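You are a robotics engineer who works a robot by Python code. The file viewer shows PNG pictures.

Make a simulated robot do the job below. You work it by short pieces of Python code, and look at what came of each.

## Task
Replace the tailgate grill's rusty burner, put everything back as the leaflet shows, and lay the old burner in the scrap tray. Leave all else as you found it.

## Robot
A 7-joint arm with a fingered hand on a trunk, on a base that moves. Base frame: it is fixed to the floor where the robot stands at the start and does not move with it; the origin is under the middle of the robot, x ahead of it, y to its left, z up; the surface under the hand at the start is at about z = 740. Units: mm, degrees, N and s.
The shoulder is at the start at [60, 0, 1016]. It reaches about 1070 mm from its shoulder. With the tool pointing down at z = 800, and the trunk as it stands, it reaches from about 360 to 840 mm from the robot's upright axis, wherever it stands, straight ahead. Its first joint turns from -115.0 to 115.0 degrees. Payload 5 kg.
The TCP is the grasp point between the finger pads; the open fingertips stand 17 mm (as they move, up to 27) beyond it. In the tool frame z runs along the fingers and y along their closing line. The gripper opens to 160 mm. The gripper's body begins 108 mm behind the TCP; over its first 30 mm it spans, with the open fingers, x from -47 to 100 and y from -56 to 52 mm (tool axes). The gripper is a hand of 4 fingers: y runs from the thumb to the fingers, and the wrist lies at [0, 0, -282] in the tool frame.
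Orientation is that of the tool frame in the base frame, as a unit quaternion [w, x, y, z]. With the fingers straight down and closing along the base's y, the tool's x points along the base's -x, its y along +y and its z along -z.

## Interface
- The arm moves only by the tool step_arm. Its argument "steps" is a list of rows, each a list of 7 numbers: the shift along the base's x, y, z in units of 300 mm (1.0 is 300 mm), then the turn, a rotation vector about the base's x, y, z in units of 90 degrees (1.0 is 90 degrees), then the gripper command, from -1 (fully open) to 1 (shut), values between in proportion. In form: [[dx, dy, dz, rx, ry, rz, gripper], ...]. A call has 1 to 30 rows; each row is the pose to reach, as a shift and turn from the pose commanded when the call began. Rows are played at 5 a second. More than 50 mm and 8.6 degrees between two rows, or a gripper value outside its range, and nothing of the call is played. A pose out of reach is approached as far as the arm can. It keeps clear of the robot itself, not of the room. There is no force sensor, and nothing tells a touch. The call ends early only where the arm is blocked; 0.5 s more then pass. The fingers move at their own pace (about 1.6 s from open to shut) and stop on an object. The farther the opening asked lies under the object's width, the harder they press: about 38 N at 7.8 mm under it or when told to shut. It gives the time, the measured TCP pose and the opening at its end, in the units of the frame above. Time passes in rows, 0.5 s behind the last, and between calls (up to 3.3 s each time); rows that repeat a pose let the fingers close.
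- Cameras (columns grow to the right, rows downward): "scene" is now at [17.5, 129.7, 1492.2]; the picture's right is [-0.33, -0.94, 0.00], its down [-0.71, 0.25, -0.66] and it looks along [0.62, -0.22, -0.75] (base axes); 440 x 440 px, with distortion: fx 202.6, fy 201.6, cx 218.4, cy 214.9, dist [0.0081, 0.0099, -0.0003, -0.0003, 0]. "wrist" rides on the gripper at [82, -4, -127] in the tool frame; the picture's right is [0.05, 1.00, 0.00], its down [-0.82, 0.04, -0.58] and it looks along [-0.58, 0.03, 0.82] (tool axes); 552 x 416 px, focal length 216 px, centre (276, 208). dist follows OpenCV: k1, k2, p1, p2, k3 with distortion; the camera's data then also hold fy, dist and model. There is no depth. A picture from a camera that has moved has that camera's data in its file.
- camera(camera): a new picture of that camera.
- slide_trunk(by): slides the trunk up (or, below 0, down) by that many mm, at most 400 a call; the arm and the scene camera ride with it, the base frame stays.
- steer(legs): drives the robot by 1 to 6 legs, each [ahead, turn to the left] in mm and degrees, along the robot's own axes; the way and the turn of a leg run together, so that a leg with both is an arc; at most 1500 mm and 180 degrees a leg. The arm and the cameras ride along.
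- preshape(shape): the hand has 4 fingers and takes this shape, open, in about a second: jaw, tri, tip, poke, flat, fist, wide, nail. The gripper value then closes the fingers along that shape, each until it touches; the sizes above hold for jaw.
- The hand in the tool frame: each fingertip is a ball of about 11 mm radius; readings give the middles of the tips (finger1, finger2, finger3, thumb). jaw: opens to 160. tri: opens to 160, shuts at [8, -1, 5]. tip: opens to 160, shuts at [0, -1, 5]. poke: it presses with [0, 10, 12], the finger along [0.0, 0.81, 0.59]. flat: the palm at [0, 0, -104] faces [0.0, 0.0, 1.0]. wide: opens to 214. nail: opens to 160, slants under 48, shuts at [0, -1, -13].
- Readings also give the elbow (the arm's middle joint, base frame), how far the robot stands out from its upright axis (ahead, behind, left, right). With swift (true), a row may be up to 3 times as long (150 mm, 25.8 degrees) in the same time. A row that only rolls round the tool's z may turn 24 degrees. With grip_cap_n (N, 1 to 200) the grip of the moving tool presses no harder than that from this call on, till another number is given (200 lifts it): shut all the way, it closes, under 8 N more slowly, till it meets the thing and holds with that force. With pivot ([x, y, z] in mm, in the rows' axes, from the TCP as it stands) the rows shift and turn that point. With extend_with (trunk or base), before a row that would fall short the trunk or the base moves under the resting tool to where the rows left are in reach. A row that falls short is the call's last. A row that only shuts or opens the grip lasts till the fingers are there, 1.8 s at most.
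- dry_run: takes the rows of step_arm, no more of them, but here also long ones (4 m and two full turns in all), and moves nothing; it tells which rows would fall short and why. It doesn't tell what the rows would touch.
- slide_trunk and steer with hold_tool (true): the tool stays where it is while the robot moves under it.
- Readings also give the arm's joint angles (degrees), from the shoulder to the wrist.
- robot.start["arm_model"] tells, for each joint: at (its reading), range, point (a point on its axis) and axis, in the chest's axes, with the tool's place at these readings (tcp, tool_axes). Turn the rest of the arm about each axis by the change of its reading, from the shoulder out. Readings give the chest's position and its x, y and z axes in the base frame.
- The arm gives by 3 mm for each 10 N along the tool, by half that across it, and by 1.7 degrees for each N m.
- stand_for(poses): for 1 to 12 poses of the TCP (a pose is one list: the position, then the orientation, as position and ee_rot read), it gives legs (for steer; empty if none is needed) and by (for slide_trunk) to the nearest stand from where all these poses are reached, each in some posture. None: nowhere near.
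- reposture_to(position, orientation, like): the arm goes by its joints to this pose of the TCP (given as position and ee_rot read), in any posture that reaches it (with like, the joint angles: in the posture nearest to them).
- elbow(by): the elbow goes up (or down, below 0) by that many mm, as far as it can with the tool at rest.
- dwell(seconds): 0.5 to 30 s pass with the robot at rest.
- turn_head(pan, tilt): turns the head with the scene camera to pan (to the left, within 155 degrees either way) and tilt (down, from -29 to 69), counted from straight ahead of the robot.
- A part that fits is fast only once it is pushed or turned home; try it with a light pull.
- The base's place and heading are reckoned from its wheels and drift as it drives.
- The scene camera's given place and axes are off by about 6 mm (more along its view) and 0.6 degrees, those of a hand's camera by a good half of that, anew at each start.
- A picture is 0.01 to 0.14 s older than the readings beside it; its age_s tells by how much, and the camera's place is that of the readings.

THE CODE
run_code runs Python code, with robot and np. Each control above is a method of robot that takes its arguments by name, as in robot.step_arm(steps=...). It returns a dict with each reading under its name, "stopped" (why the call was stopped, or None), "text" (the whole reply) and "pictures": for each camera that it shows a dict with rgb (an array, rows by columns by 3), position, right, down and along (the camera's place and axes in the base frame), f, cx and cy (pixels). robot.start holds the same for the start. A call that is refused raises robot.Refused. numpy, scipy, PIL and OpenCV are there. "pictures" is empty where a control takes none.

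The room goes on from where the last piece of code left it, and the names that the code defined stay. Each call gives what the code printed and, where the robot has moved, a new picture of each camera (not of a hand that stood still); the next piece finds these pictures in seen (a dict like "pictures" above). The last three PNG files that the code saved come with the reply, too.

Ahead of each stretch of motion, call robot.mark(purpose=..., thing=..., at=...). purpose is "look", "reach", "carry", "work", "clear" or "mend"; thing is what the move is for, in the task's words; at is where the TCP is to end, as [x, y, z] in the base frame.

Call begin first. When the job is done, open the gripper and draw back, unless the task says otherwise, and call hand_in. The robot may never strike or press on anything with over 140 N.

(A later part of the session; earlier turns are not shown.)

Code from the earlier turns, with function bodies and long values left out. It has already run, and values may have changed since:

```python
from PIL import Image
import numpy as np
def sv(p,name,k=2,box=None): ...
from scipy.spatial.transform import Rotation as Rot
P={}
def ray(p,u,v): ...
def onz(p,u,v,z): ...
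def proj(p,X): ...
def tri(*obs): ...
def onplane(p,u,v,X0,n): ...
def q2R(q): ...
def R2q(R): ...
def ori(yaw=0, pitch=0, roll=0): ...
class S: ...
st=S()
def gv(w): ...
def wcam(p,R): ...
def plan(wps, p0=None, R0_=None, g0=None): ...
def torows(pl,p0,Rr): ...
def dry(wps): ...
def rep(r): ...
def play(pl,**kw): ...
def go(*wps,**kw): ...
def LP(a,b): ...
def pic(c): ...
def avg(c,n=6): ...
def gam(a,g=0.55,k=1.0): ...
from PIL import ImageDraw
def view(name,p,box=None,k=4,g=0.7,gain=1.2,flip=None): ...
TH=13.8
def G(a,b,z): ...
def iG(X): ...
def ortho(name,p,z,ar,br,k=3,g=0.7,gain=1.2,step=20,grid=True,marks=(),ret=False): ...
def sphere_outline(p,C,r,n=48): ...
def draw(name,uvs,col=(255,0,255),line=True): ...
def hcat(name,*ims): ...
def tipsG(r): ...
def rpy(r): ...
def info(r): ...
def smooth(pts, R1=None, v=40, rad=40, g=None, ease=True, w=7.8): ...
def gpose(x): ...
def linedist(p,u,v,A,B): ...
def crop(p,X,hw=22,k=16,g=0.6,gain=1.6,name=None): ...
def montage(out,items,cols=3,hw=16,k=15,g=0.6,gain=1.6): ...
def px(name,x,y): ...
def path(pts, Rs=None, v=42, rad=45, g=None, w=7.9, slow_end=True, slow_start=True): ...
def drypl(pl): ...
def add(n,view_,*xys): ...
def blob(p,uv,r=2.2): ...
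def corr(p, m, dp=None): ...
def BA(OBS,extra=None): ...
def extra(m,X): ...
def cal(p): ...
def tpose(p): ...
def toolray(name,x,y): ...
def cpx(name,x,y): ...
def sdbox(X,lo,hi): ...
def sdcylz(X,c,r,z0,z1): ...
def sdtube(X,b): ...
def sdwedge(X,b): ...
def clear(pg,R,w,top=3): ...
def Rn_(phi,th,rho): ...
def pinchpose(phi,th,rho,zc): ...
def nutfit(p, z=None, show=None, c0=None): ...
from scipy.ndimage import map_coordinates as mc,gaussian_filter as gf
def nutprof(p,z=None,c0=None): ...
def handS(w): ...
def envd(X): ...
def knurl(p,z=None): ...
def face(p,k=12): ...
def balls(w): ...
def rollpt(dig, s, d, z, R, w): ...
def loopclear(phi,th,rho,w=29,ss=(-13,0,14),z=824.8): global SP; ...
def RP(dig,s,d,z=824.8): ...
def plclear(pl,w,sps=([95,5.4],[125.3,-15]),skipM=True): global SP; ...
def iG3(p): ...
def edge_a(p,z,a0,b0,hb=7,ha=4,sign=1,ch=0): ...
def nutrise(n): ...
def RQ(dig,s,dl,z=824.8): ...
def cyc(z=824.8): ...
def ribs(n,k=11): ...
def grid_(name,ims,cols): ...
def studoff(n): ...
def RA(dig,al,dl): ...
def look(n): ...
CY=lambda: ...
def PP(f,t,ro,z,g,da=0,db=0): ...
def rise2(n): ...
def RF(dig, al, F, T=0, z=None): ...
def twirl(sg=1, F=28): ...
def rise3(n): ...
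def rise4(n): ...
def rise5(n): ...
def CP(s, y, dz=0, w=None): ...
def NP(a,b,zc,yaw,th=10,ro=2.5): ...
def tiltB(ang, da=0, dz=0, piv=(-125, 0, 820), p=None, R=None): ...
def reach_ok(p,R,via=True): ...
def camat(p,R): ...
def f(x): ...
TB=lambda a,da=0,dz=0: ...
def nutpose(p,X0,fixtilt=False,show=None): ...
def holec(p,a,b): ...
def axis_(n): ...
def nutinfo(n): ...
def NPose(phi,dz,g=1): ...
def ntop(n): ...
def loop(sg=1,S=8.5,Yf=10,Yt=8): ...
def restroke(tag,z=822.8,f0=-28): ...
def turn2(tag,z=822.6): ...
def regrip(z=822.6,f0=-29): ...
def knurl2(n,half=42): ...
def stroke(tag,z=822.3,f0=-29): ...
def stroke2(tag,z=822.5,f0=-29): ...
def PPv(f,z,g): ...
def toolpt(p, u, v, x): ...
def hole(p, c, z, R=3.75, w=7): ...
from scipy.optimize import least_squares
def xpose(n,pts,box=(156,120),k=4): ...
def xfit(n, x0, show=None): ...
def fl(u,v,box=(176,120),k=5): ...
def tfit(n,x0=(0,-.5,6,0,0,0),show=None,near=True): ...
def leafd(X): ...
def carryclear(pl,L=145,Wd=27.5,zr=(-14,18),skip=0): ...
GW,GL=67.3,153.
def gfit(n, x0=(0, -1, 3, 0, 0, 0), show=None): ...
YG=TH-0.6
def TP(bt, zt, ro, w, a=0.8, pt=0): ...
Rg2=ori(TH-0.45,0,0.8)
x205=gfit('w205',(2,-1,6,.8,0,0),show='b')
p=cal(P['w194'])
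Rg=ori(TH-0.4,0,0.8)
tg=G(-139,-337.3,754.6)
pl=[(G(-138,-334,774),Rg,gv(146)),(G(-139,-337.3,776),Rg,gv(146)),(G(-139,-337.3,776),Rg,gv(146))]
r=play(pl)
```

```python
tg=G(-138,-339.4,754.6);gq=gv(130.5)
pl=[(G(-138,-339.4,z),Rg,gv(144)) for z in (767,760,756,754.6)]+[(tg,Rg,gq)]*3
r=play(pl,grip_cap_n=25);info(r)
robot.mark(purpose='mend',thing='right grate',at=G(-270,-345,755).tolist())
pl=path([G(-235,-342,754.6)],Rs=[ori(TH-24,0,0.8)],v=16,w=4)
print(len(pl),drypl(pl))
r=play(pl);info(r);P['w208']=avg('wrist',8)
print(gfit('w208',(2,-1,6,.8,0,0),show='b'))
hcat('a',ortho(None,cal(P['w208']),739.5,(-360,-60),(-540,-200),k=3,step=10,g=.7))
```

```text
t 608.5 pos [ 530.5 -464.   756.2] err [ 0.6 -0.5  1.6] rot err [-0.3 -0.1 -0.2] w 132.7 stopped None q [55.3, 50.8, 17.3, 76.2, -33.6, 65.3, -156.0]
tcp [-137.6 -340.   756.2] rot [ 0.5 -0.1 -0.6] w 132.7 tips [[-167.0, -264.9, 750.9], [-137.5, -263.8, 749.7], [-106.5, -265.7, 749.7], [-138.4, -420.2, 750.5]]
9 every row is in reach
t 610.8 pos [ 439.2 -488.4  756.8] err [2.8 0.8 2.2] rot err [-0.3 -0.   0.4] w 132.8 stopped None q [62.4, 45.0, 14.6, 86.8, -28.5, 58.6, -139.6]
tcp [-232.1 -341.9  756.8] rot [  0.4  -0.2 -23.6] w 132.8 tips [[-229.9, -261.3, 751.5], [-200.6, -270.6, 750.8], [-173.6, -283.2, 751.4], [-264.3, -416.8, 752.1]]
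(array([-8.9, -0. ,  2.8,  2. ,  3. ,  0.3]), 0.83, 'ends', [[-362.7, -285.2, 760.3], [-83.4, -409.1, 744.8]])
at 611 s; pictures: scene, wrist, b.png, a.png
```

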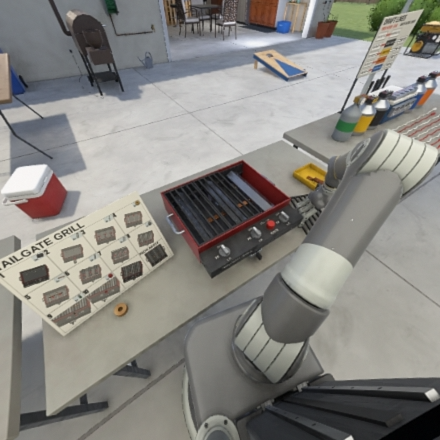

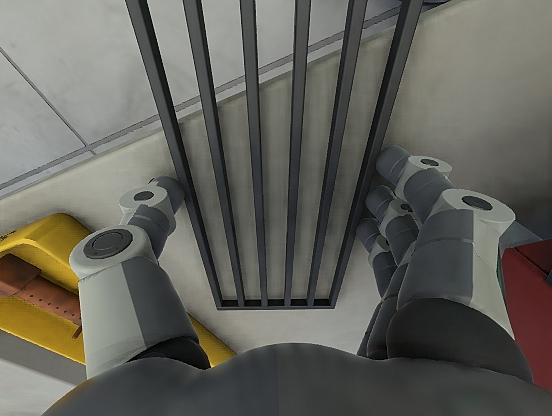

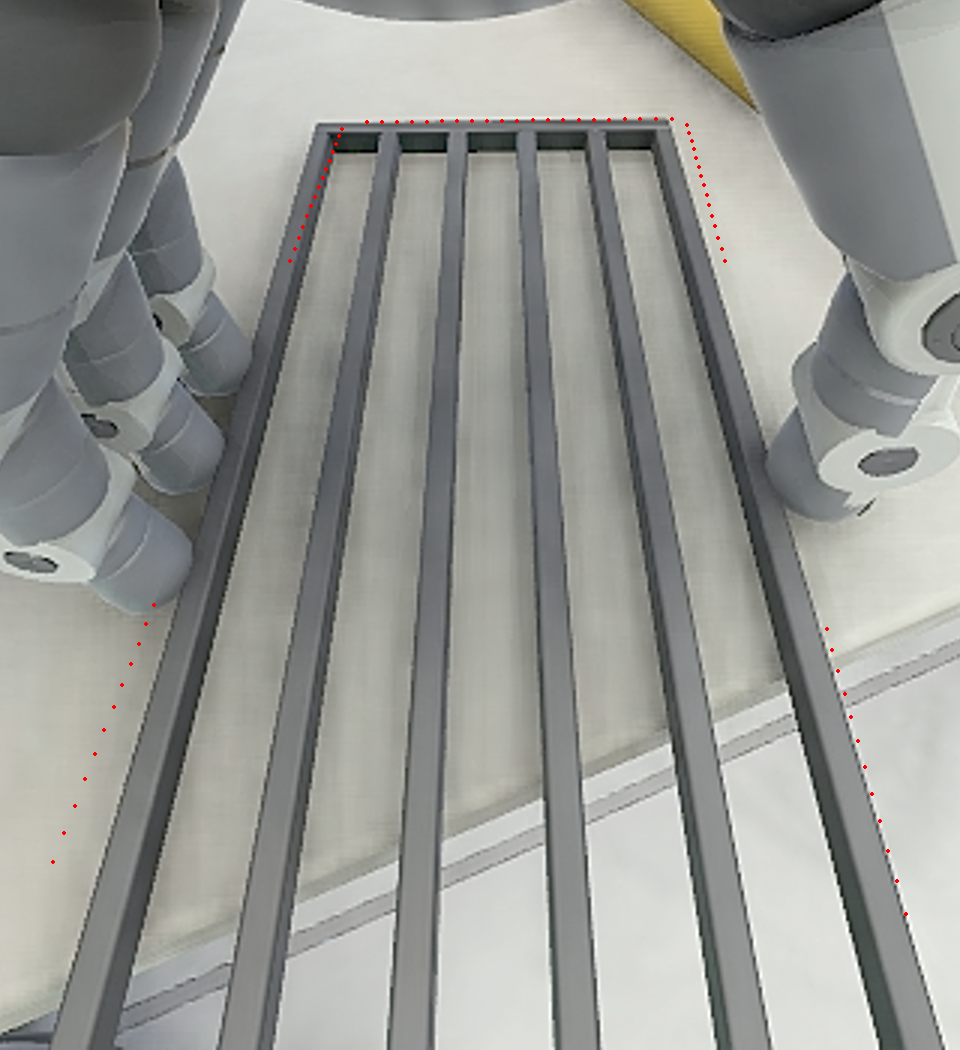

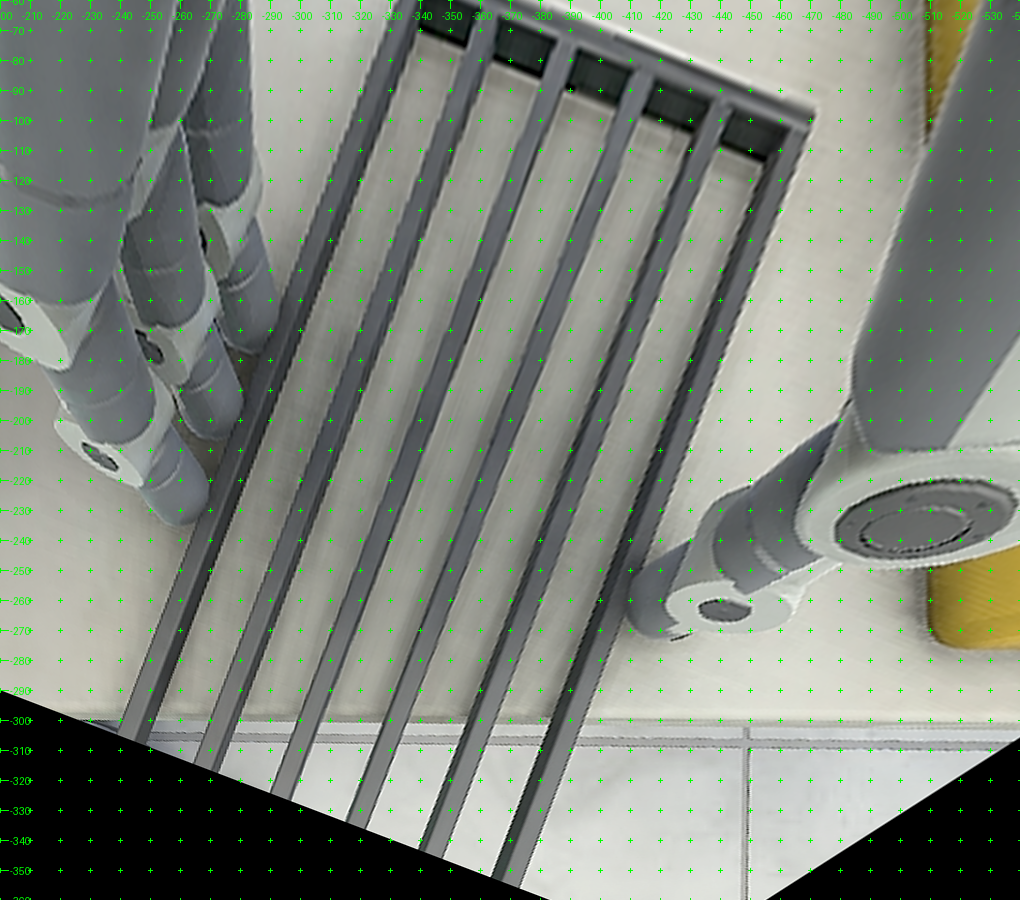

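```python
print(gfit('w208',(2,-1,6,.5,0,-2.5),show='b'))
pl=path([G(-272,-342,754.8)],Rs=[ori(TH-35,0,0.3)],v=10,w=3)
print(len(pl),drypl(pl))
r=play(pl);info(r);P['w209']=avg('wrist',8)
print(gfit('w209',(2,-1,6,.5,0,-2.5),show='b'))
hcat('a',ortho(None,cal(P['w209']),739.5,(-380,-100),(-540,-200),k=3,step=10,g=.7))
```

```text
(array([-0.6, -0.4,  6.3,  0.5,  0. , -2.7]), 0.16, 'ends', [[-373.7, -289.4, 748.9], [-87.9, -398.8, 749.2]])
7 every row is in reach
t 612.6 pos [ 402.4 -498.7  756.6] err [ 2.  -0.7  1.8] rot err [ 0.4 -0.1  0.2] w 132.9 stopped None q [64.6, 43.0, 12.3, 90.2, -25.4, 56.4, -132.5]
tcp [-270.3 -343.1  756.6] rot [  0.7  -0.2 -34.8] w 132.9 tips [[-252.4, -264.5, 751.6], [-225.5, -279.3, 750.9], [-201.0, -296.2, 751.8], [-316.6, -409.0, 751.3]]
(array([-0.9, -0.1,  6.2,  0.7,  0.1, -2.6]), 0.17, 'ends', [[-400.2, -261.4, 749.7], [-140.8, -423.7, 748.6]])
at 613 s; pictures: scene, wrist, b.png, a.png
```

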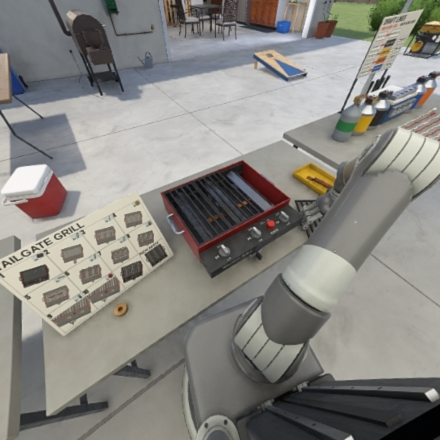

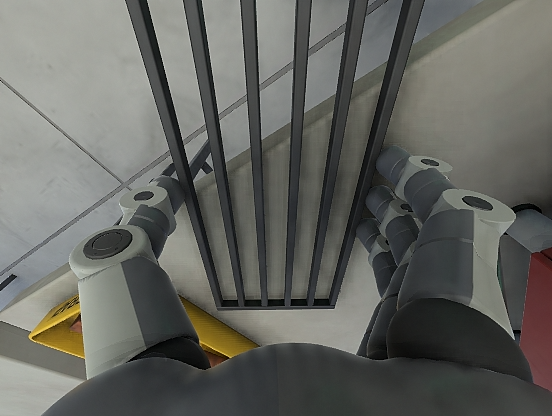

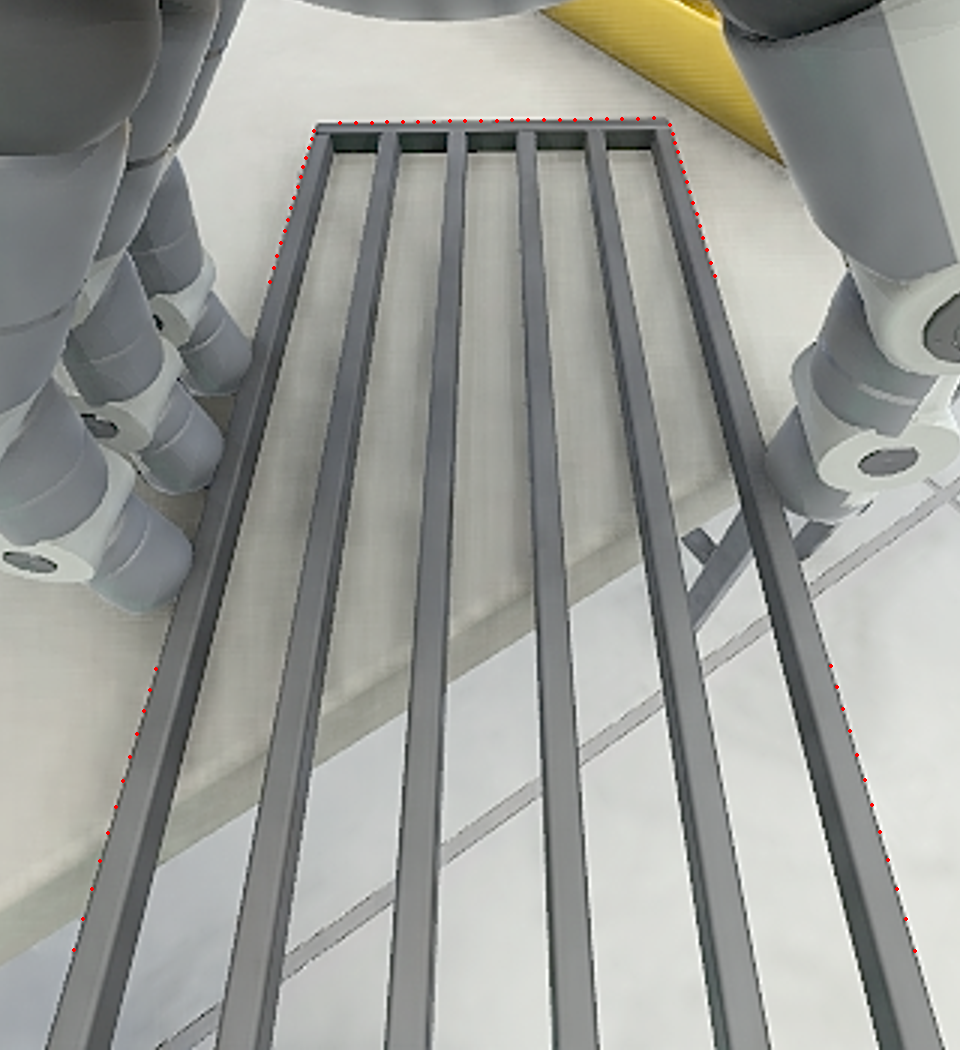

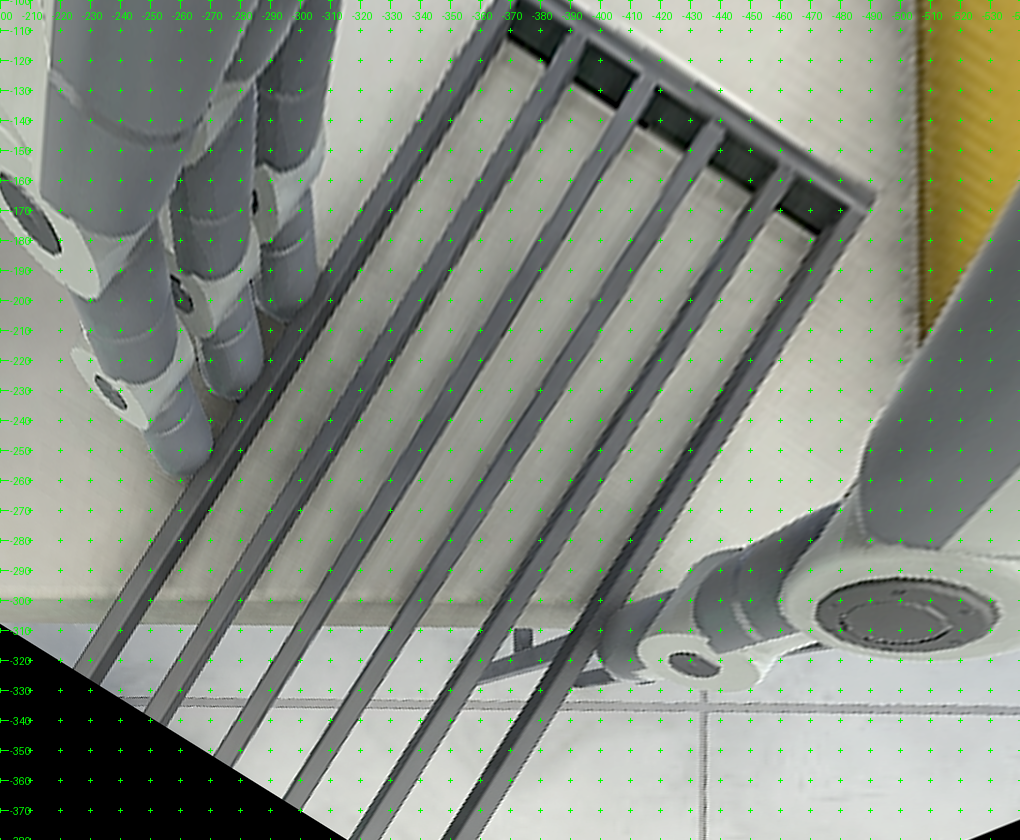

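```python
Ra=st.R
pl=[(G(-274.5,-342,754.8),Ra,gq),(G(-277,-342,754.8),Ra,gq),(G(-277,-342,754.8),Ra,gq),(G(-277,-342,754.8),Ra,gv(141)),(G(-277,-342,754.8),Ra,gv(141))]
Rg=ori(TH-32,0,1.9);tg=G(-274,-342.6,750.8)
pl+=[(G(-275,-342.5,753),ori(TH-33,0,1.2),gv(141)),(tg,Rg,gv(141)),(tg,Rg,gv(141))]
r=play(pl);info(r);P['w210']=avg('wrist',8)
print(gfit('w210',(2,-1,3.5,2.5,0,0),show='b'))
```

```text
t 615.2 pos [ 399.1 -499.3  752.3] err [ 0.5 -0.2  1.5] rot err [ 0.5 -0.2  0. ] w 141.3 stopped None q [66.3, 44.0, 13.6, 89.1, -25.4, 58.0, -137.1]
tcp [-273.6 -342.9  752.3] rot [  2.4  -0.8 -32. ] w 141.3 tips [[-256.2, -258.6, 748.4], [-230.7, -273.5, 749.4], [-205.3, -289.6, 749.5], [-318.1, -413.8, 744.4]]
(array([ 0.7, -0.5,  2.9,  2.3, -0.1,  0.3]), 0.17, 'ends', [[-403.8, -261.0, 749.7], [-145.1, -424.4, 749.9]])
at 615 s; pictures: scene, wrist, b.png
```

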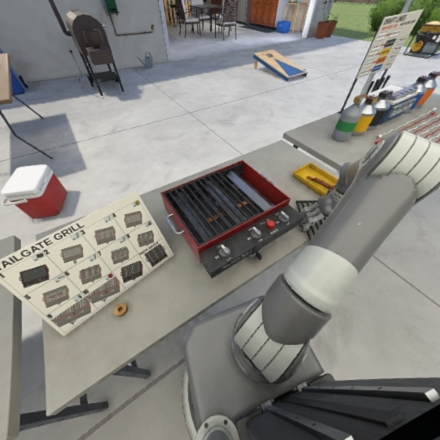

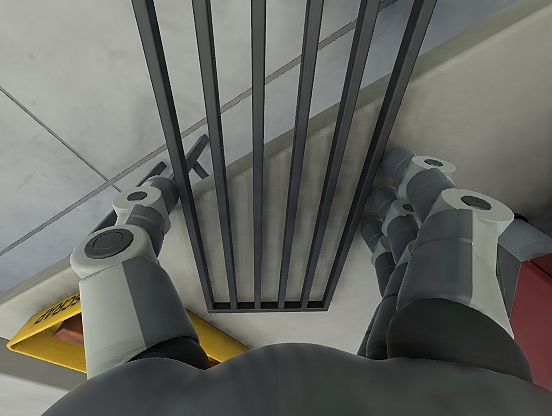

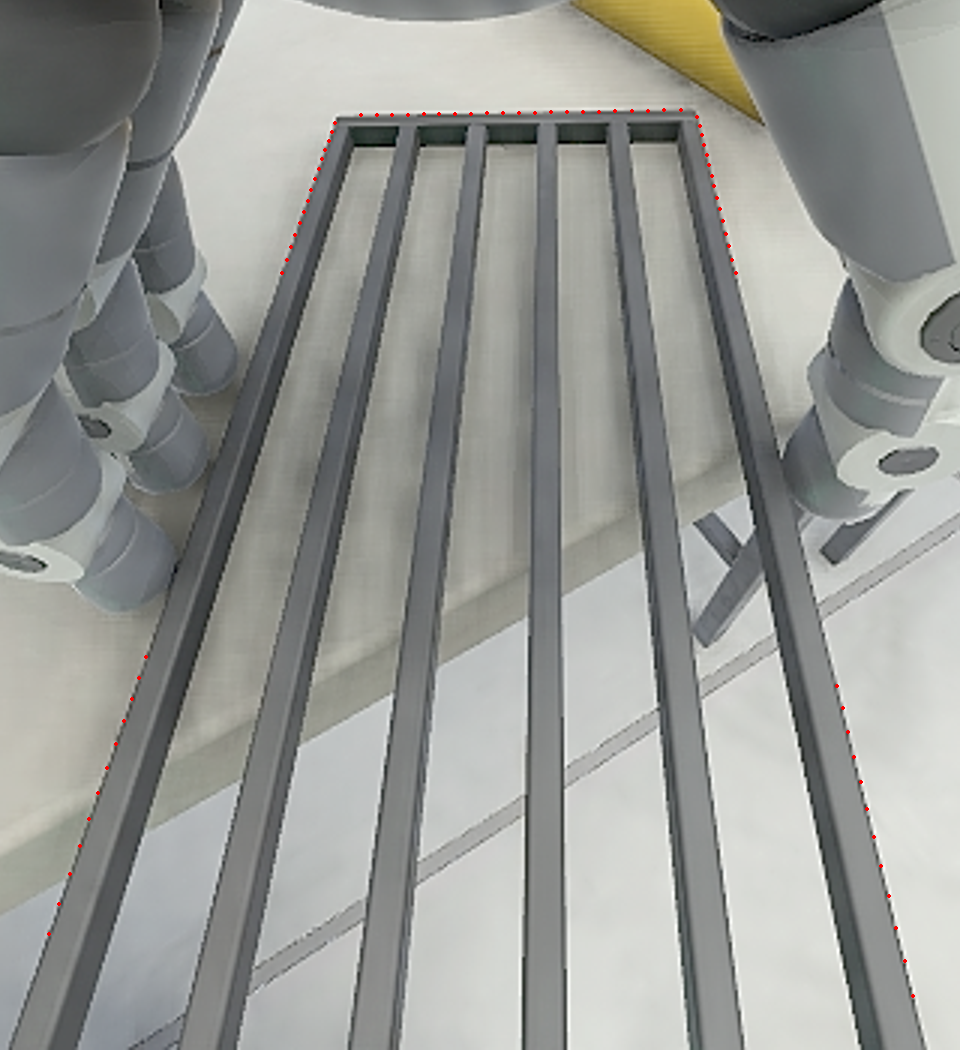

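```python
gq=gv(118)
r=play([(tg,Rg,gq)]*5,grip_cap_n=200);info(r)
robot.mark(purpose='carry',thing='right grate',at=G(0,-112,907).tolist())
Rg2=ori(TH-32,0,2.3)
pl=[(G(-274,-342.6,753.5),Rg2,gq),(G(-274,-342.6,757),Rg2,gq),(G(-274,-342.6,762),Rg2,gq),(G(-270,-342.3,768),ori(TH-31,0,2.3),gq),(G(-256,-342,772),ori(TH-28,0,2.3),gq),(G(-240,-341,773),ori(TH-25,0,2.3),gq),(G(-232,-341,773),ori(TH-23,0,2.3),gq)]
r=play(pl[:3]);info(r);P['w211']=avg('wrist',8)
print(gfit('w211',(0.7,-1,3,2.3,0,0),show='b'))
```

```text
t 616.7 pos [ 399.1 -499.6  752.8] err [ 0.5 -0.5  2. ] rot err [ 0.5 -0.4  0. ] w 129.1 stopped None q [66.4, 44.0, 13.7, 89.1, -25.3, 58.0, -137.2]
tcp [-273.7 -343.2  752.8] rot [  2.4  -0.9 -32. ] w 129.1 tips [[-258.8, -263.3, 750.1], [-233.8, -279.0, 750.2], [-207.8, -295.1, 750.2], [-315.1, -409.6, 745.3]]
t 617.8 pos [ 397.4 -498.8  760.8] err [-1.2  0.3 -1.2] rot err [ 0.4 -0.  -0.1] w 128.7 stopped None q [66.6, 43.1, 13.8, 89.4, -25.3, 58.8, -137.5]
tcp [-275.1 -342.   760.8] rot [  2.6  -0.7 -32.1] w 128.7 tips [[-260.2, -262.1, 758.4], [-234.4, -277.6, 757.6], [-208.9, -294.6, 758.0], [-316.7, -408.3, 753.1]]
(array([ 0.7, -0.1,  3.8,  2.6,  0.1,  0.2]), 0.16, 'ends', [[-404.3, -260.5, 756.7], [-145.5, -423.8, 755.6]])
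at 618 s; pictures: scene, wrist, b.png
```

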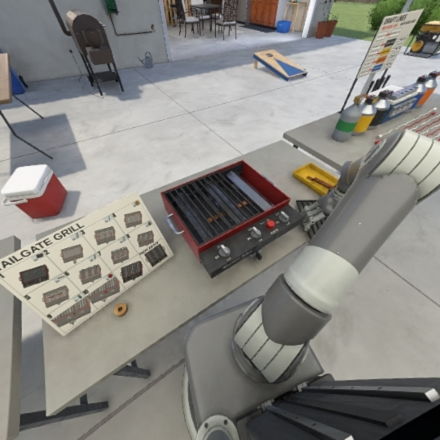

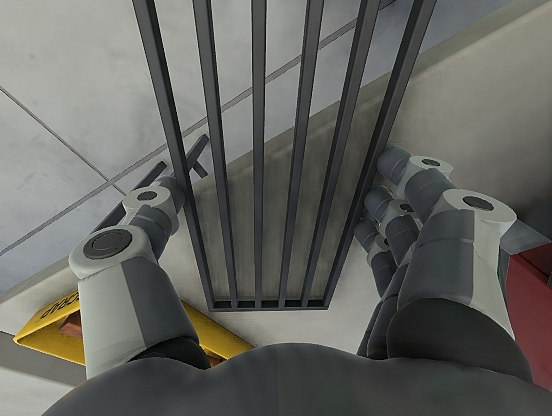

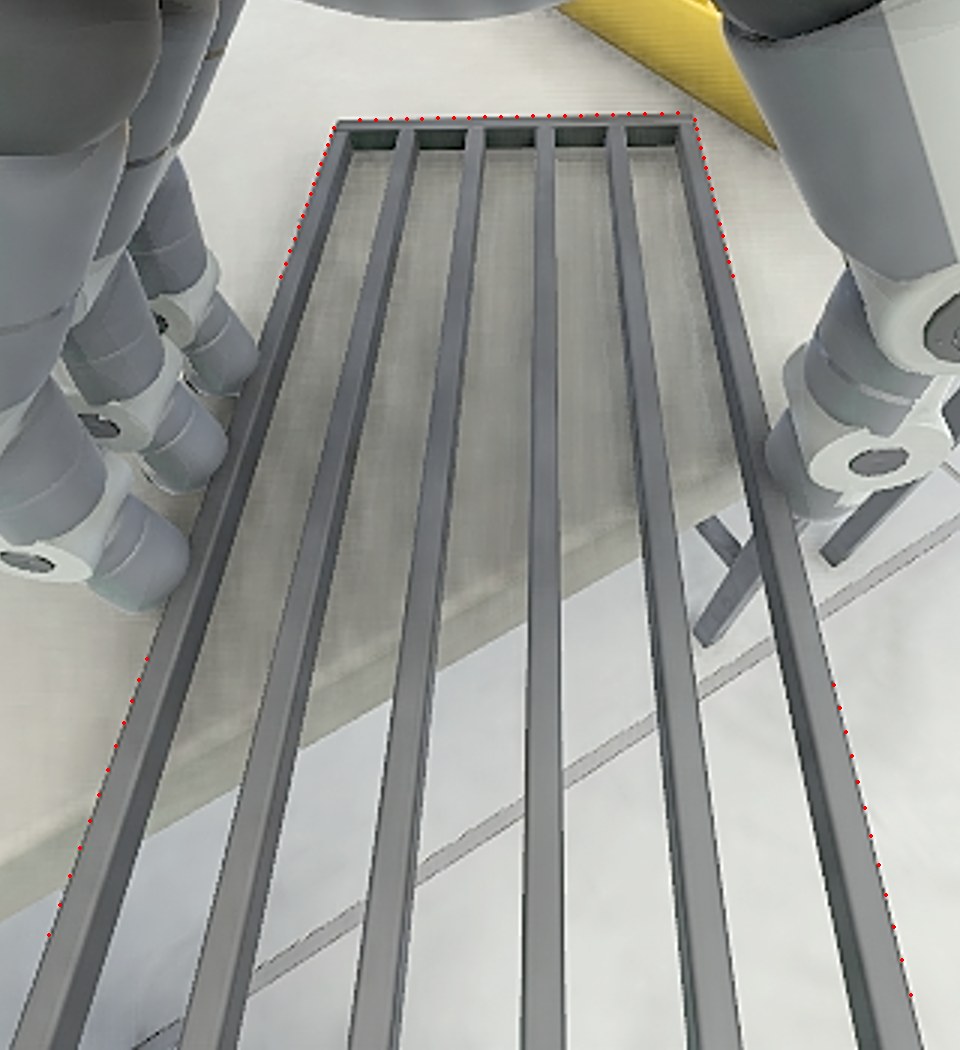

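```python
pl=[(G(-274,-342.6,767),Rg2,gq),(G(-271,-342.4,771),ori(TH-31.5,0,2.5),gq)]+path([G(-170,-336,776)],Rs=[ori(TH-10,0,2.6)],v=22,w=5,g=gq)[1:]
pl=[(G(-274,-342.6,767),Rg2,gq),(G(-272,-342.4,771),ori(TH-31.5,0,2.5),gq)]
for u in (0.1,0.25,0.45,0.65,0.82,0.94,1): pl.append((G(-272+102*u,-342.4+6.4*u,771+5*u),ori(TH-31.5+21.5*u,0,2.6),gq))
print(drypl(pl))
r=play(pl);info(r);P['w212']=avg('wrist',8)
print(gfit('w212',(0.7,-0.1,3.8,2.6,0,0),show='b'))
```

```text
every row is in reach
t 620.0 pos [ 499.3 -467.7  775.6] err [ 1.2  0.2 -0.4] rot err [ 0.   0.  -0.2] w 128.6 stopped None q [59.0, 47.8, 18.0, 78.9, -32.3, 67.5, -150.9]
tcp [-168.8 -336.1  775.6] rot [  2.6  -0.2 -10.2] w 128.6 tips [[-184.6, -256.4, 773.2], [-154.9, -261.2, 772.4], [-124.9, -267.4, 772.9], [-182.7, -413.1, 767.9]]
(array([ 0.8, -0.1,  3.9,  2.6,  0. ,  0.2]), 0.16, 'ends', [[-321.3, -308.4, 772.9], [-20.3, -363.2, 771.2]])
at 620 s; pictures: scene, wrist, b.png
```

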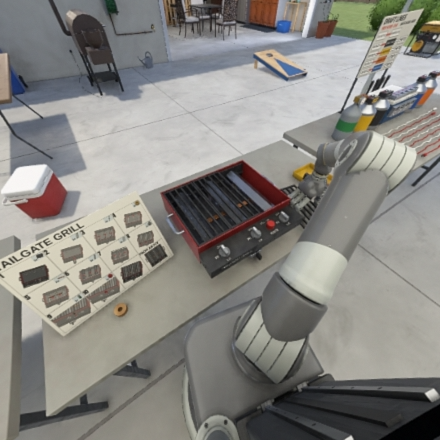

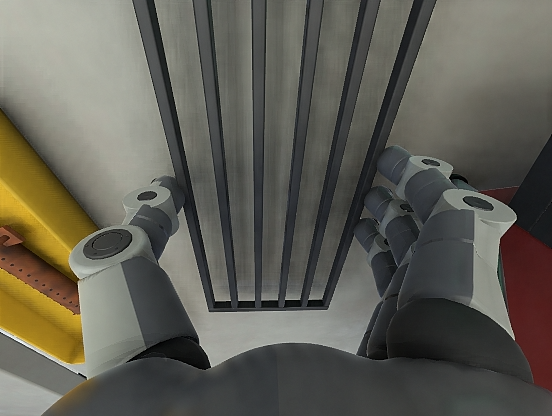

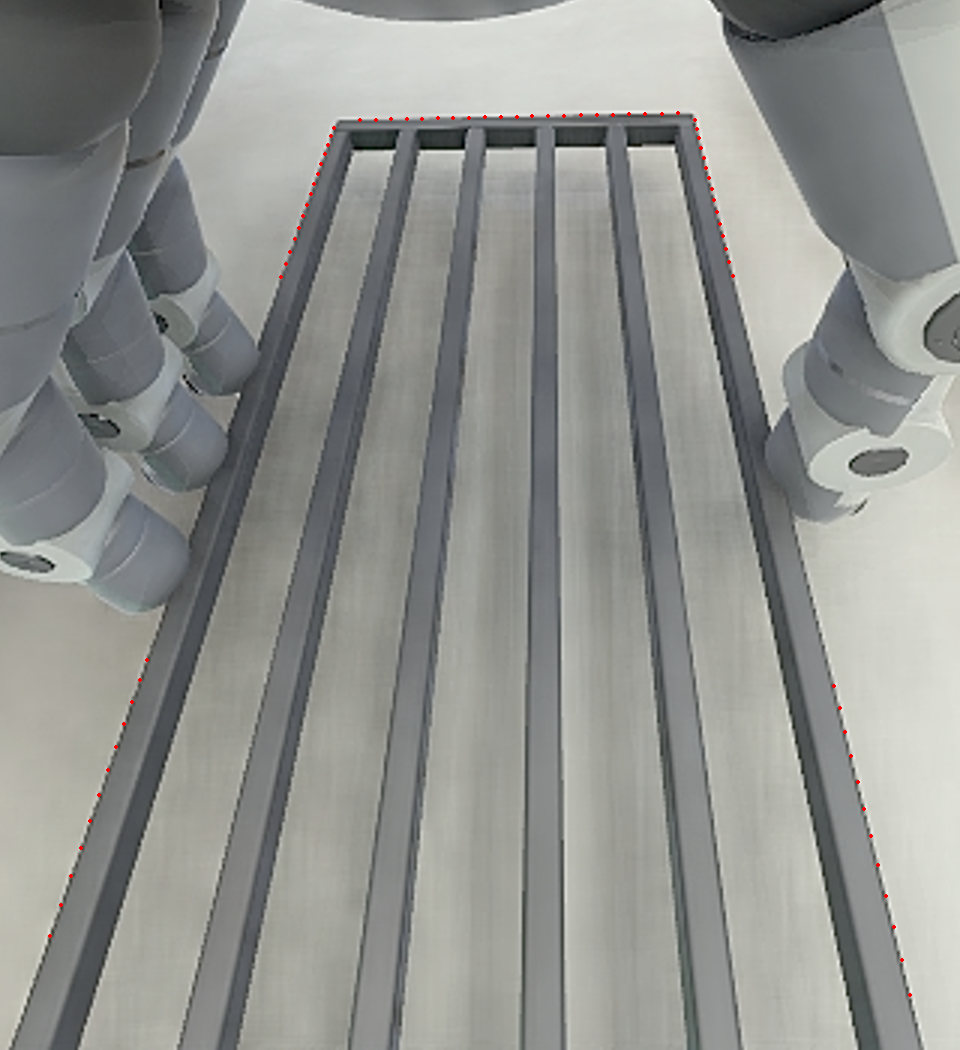

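```python
RE=ori(YG+0.2,-1.0,7.8)
pl=path([G(-145,-333,944),G(-1.8,-106.5,946),G(-1.8,-106.5,926)],Rs=[ori(TH-2,0,2.6),RE,RE],v=34,rad=32,g=gq)
print(len(pl),drypl(pl));cc=carryclear(pl,L=154,Wd=68,zr=(0,14));print(cc[:-3].min(0),carryclear(pl,L=45,Wd=101).min(0))
assert cc[:-3,1].min()>10
r=play(pl);info(r);P['w213']=avg('wrist',8)
x213=gfit('w213',(0.8,-0.1,3.9,2.6,0,0.2),show='b');print(x213)
p=cal(P['w213'])
hcat('c',ortho(None,p,898.5,(-100,175),(-235,-10),k=4,step=10,g=.55))
```

```text
16 every row is in reach
[356  22  33 276 475] [302  -5  14 221 548]
t 623.7 pos [ 606.2 -205.4  925.4] err [-0.5 -0.5 -0.6] rot err [-0.1 -0.1 -0.2] w 109.4 stopped None q [40.3, 33.1, 24.8, 82.6, -32.4, 85.5, -143.9]
tcp [  -2.4 -106.9  925.4] rot [ 7.7  0.9 -0.6] w 109.4 tips [[-31.3, -45.6, 927.3], [-1.5, -45.2, 925.2], [28.5, -45.7, 926.3], [-2.4, -160.2, 912.2]]
(array([ 1.1,  0.3,  5.3,  1. , -1.1,  0.7]), 0.83, 'ends', [[-156.4, -104.0, 921.0], [149.6, -110.5, 920.4]])
at 624 s; pictures: scene, wrist, b.png, c.png
```

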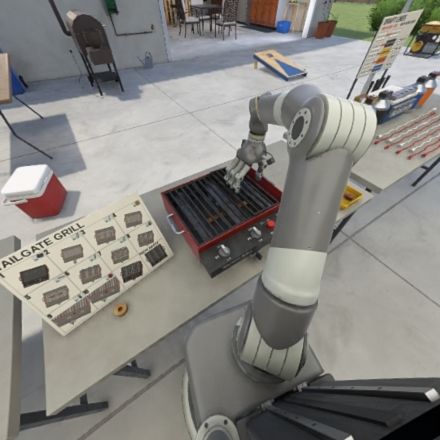

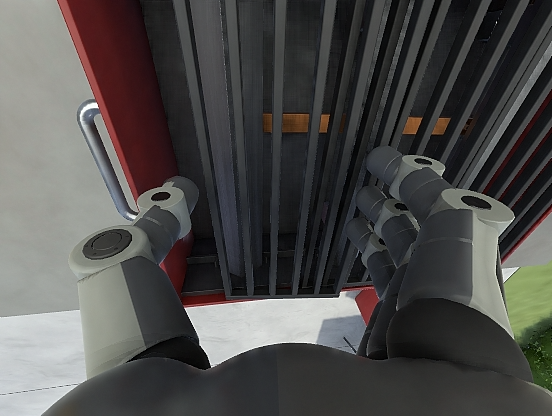

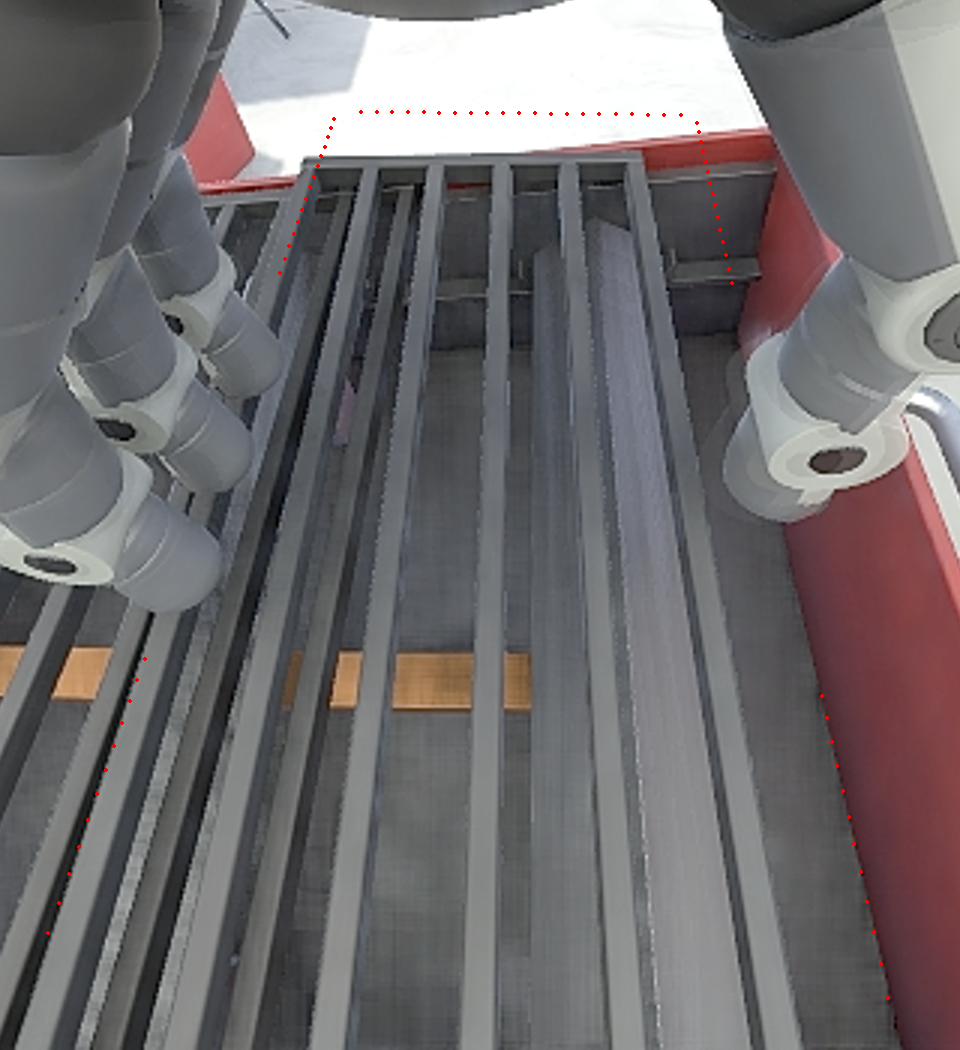

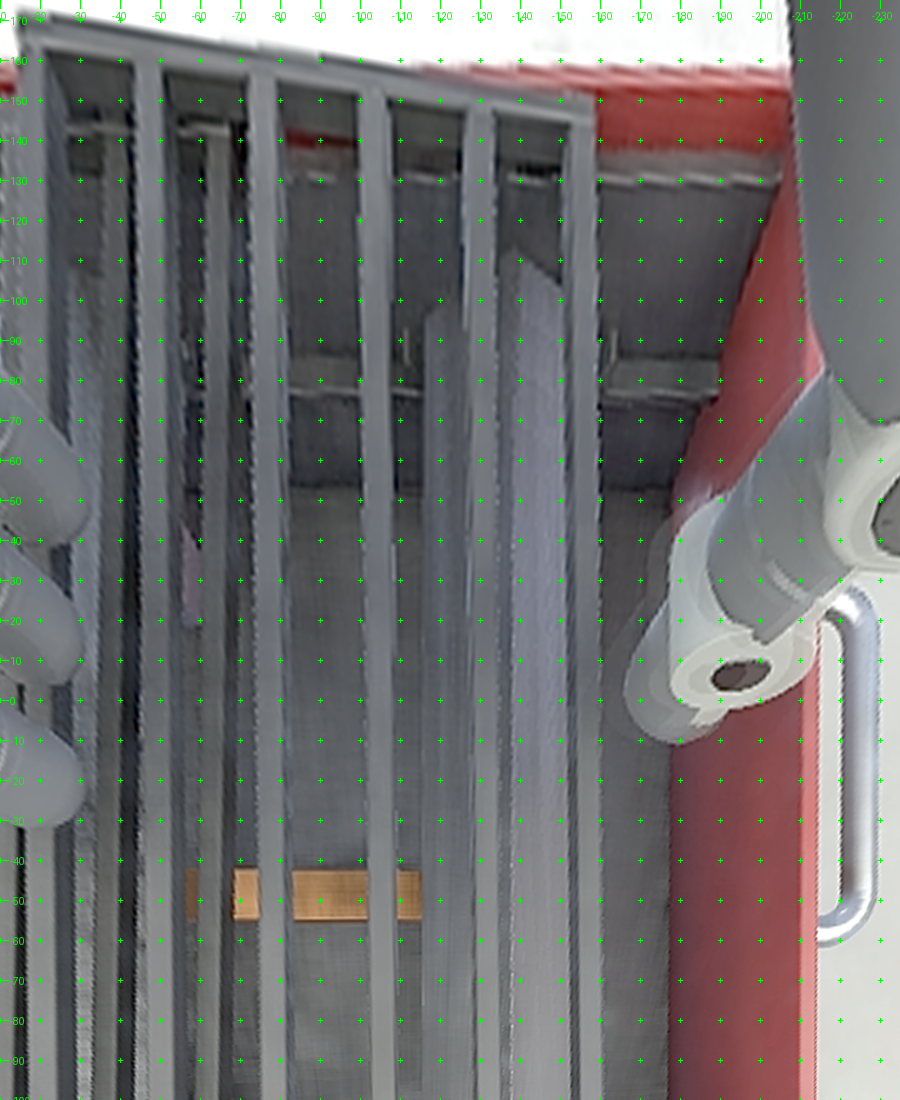

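```python
P['w214']=avg('wrist',10);P['s19']=avg('scene',8)
best=[]
for y0 in (10,12,14):
  for z0 in (21,24):
    for ro in (1,2.5):
        best.append(gfit('w214',(0.8,y0,z0,ro,-0.8,0)))
best.sort(key=lambda o:o[1]);print(best[0]);print(best[1]);x214=gfit('w214',best[0][0],show='b')
tp,tR=tpose(P['w214']);x=x214[0]
print([iG3(tp+tR.apply(Rot.from_rotvec(np.radians(x[3:6])).apply([sx*GL,sy*GW,0])+x[:3])).round(1).tolist() for sx in (1,-1) for sy in (1,-1)])
view('a',P['s19'],(150,150,300,290),7)
view('c',P['w214'],(180,90,380,170),6,g=.55)
```

```text
(array([ 2.1, 13.2, 21.6,  3.6, -1.4, -0.9]), 0.4, 'ends', [[-157.5, -93.3, 905.2], [148.5, -91.2, 907.3]])
(array([ 1. , 13.8, 19.8,  3.7, -0.4, -0.7]), 0.49, 'ends', [[-156.4, -92.5, 909.7], [149.6, -91.2, 906.6]])
[[-158.4, -26.2, 909.8], [-157.3, -160.4, 900.1], [147.6, -24.0, 912.4], [148.6, -158.3, 902.6]]
at 624 s; pictures: b.png, a.png, c.png
```

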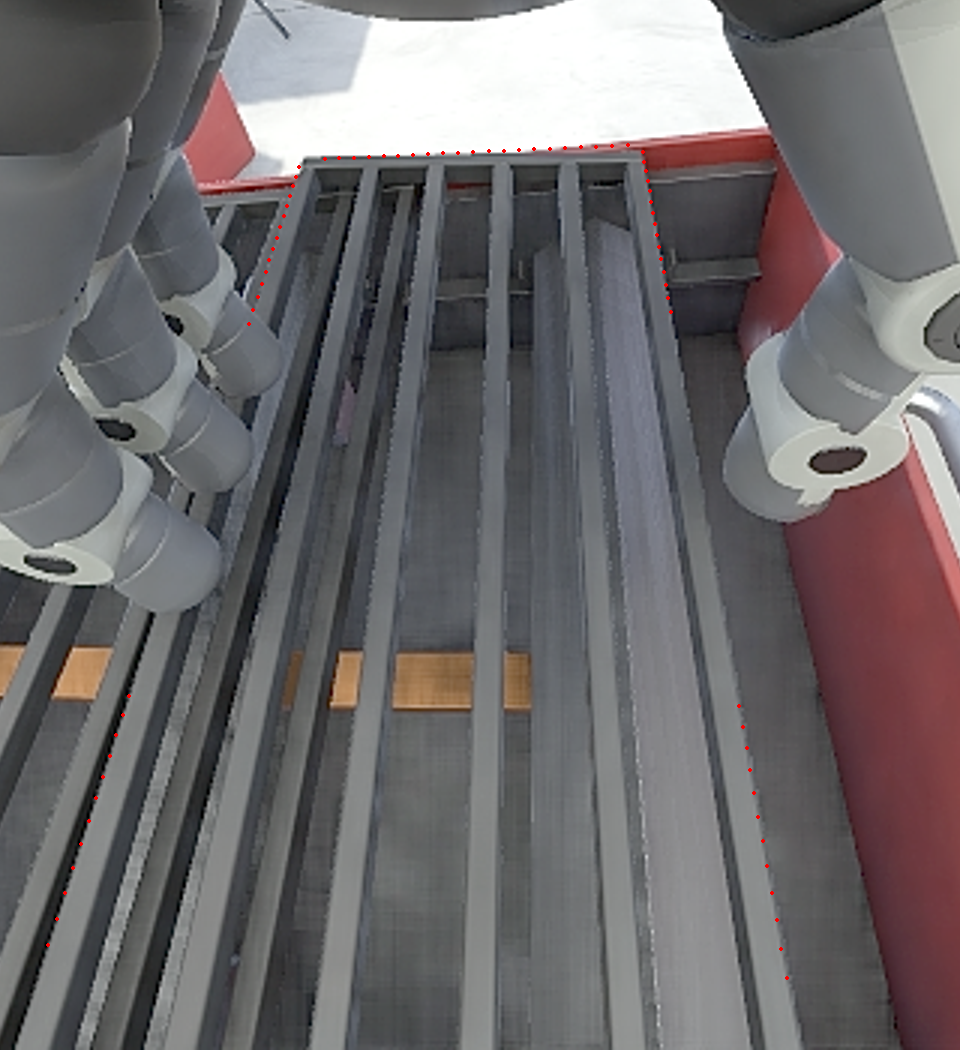

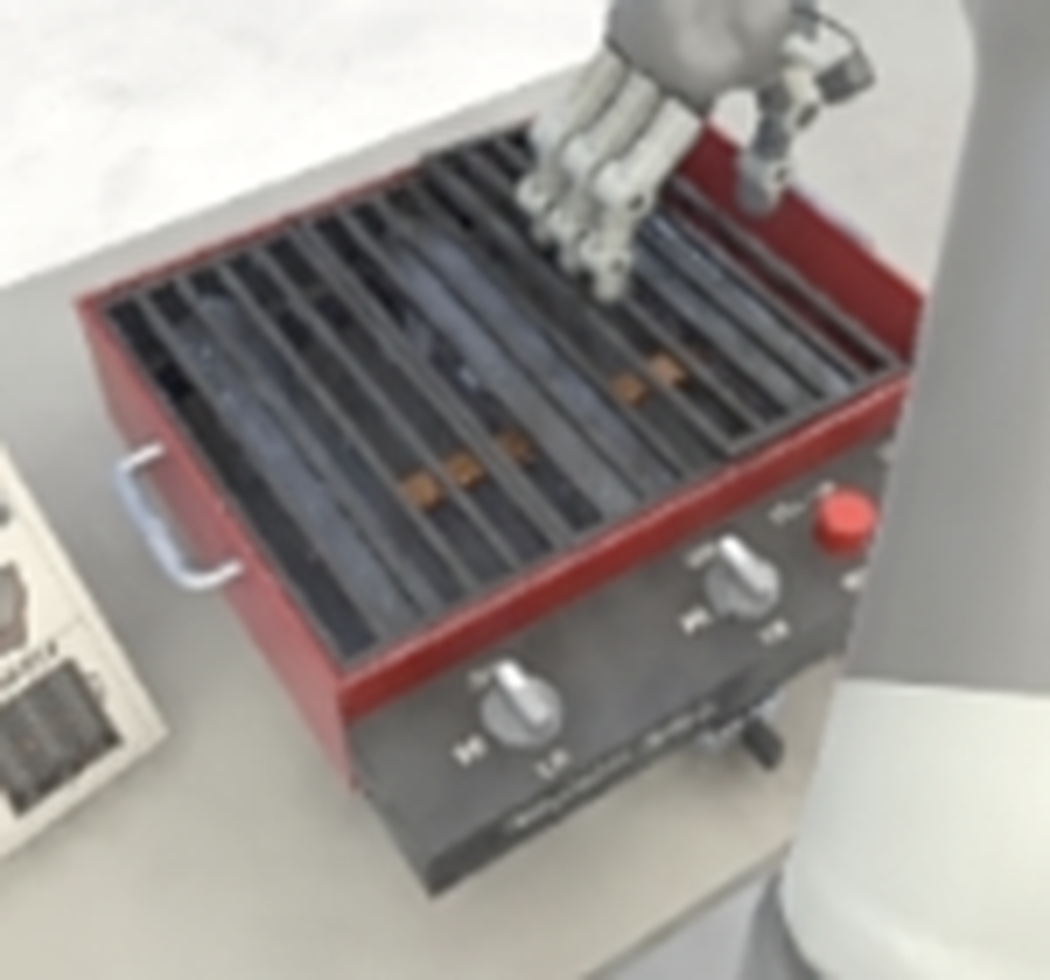

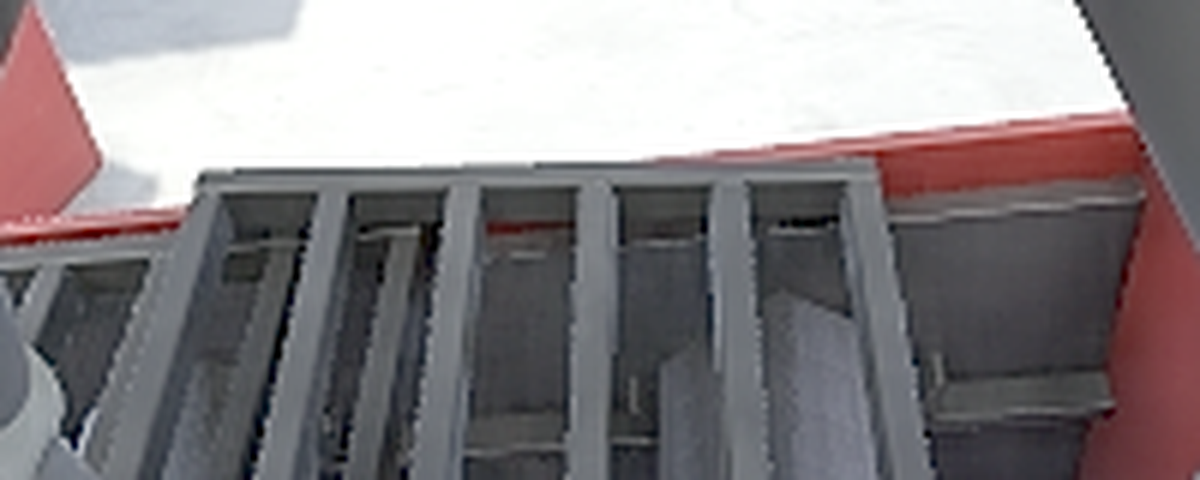

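```python
def gfit2(n,x0,xs=None,fixfar=None):
    # all bar top edges on the side away from the camera, plus the far end's inner top edge
    p=cal(P[n]);tp,tR=tpose(P[n]);im=gf(np.sqrt(P[n]['rgb'].astype(float)),(0.5,0.5,0))
    pts=[];nr=[]
    for x in list(np.arange(-140,100,6.)):
        pts.append([x,-GW,0]);nr.append([0,-1,0])
        if x>45: pts.append([x,GW,0]);nr.append([0,1,0])
        if x<-110: pts.append([x,GW,0]);nr.append([0,1,0])
        pts.append([x,-GW+25.7,0]);nr.append([0,-1,0])
    for y in (66,60,50,40,30,20,10,0): pts.append([-GL,y,0]);nr.append([-2,0,0])
    for y in (-50,-56,-62): pts.append([-GL,y,0]);nr.append([-2,0,0])
    pts=np.array(pts);nr=np.array(nr,float);x=np.array(x0,float)
    W=lambda x,Q: tp+tR.apply(Rot.from_rotvec(np.radians(x[3:6])).apply(Q)+x[:3])
    for it in range(5):
        u0=proj(p,W(x,pts));d=proj(p,W(x,pts+nr*.5))-u0;d/=np.linalg.norm(d,axis=1)[:,None];tt=np.arange(-1,1.01,.05)
        S=u0[:,None]+d[:,None]*tt[None,:,None]-.5
        g=sum(np.gradient(mc(im[...,c],[S[...,1],S[...,0]],order=3,mode='nearest'),axis=1)**2 for c in range(3));m=u0+d*tt[g.argmax(1)][:,None]
        ok=(u0[:,1]>3)&(u0[:,1]<412)
        s=least_squares(lambda x:(((proj(p,W(x,pts))-m)*d).sum(1))[ok],x,loss='soft_l1',f_scale=.3);x=s.x
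    k=3;a=gam(P[n],.6,1.2);I=Image.fromarray(a).resize((552*k,416*k),Image.BICUBIC);D=ImageDraw.Draw(I)
    for u,v in proj(p,W(x,pts)): D.ellipse([u*k-1.5,v*k-1.5,u*k+1.5,v*k+1.5],fill=(255,0,0))
    I.crop((120*k,0,440*k,350*k)).rotate(180).save('b.png')
    return x.round(2),round(float(np.std(s.fun)),2),[iG3(q).round(1).tolist() for q in W(x,np.array([[sx*GL,sy*GW,0] for sx in (1,-1) for sy in (1,-1)]))]
for x0 in ((1,13.5,22,1.7,-0.8,-0.8),(1,13.5,17,1.7,1.4,-0.8),(1,13.5,22,2.2,-0.5,-0.8)): print(gfit2('w214',x0))
hcat('a',ortho(None,P['s19'],899,(-200,-110),(-230,230),k=2.5,step=20,g=.7))
```

```text
(array([ 1.8, 12.8, 20.4,  1.7, -0.6, -0.7]), 0.39, [[-157.4, -26.5, 915.6], [-157.0, -160.4, 901.4], [148.6, -25.3, 913.4], [149.0, -159.1, 899.2]])
(array([ 7.4, 13. , 17.9, -0.8, -0.3, -0.5]), 0.48, [[-162.7, -26.4, 921.9], [-162.9, -159.5, 902.0], [143.3, -26.3, 918.0], [143.1, -159.4, 898.1]])
(array([ 1.9, 12.7, 20.3,  1.6, -0.5, -0.7]), 0.41, [[-157.5, -26.6, 916.0], [-157.1, -160.5, 901.7], [148.5, -25.3, 913.4], [148.9, -159.2, 899.1]])
at 624 s; pictures: b.png, a.png
```

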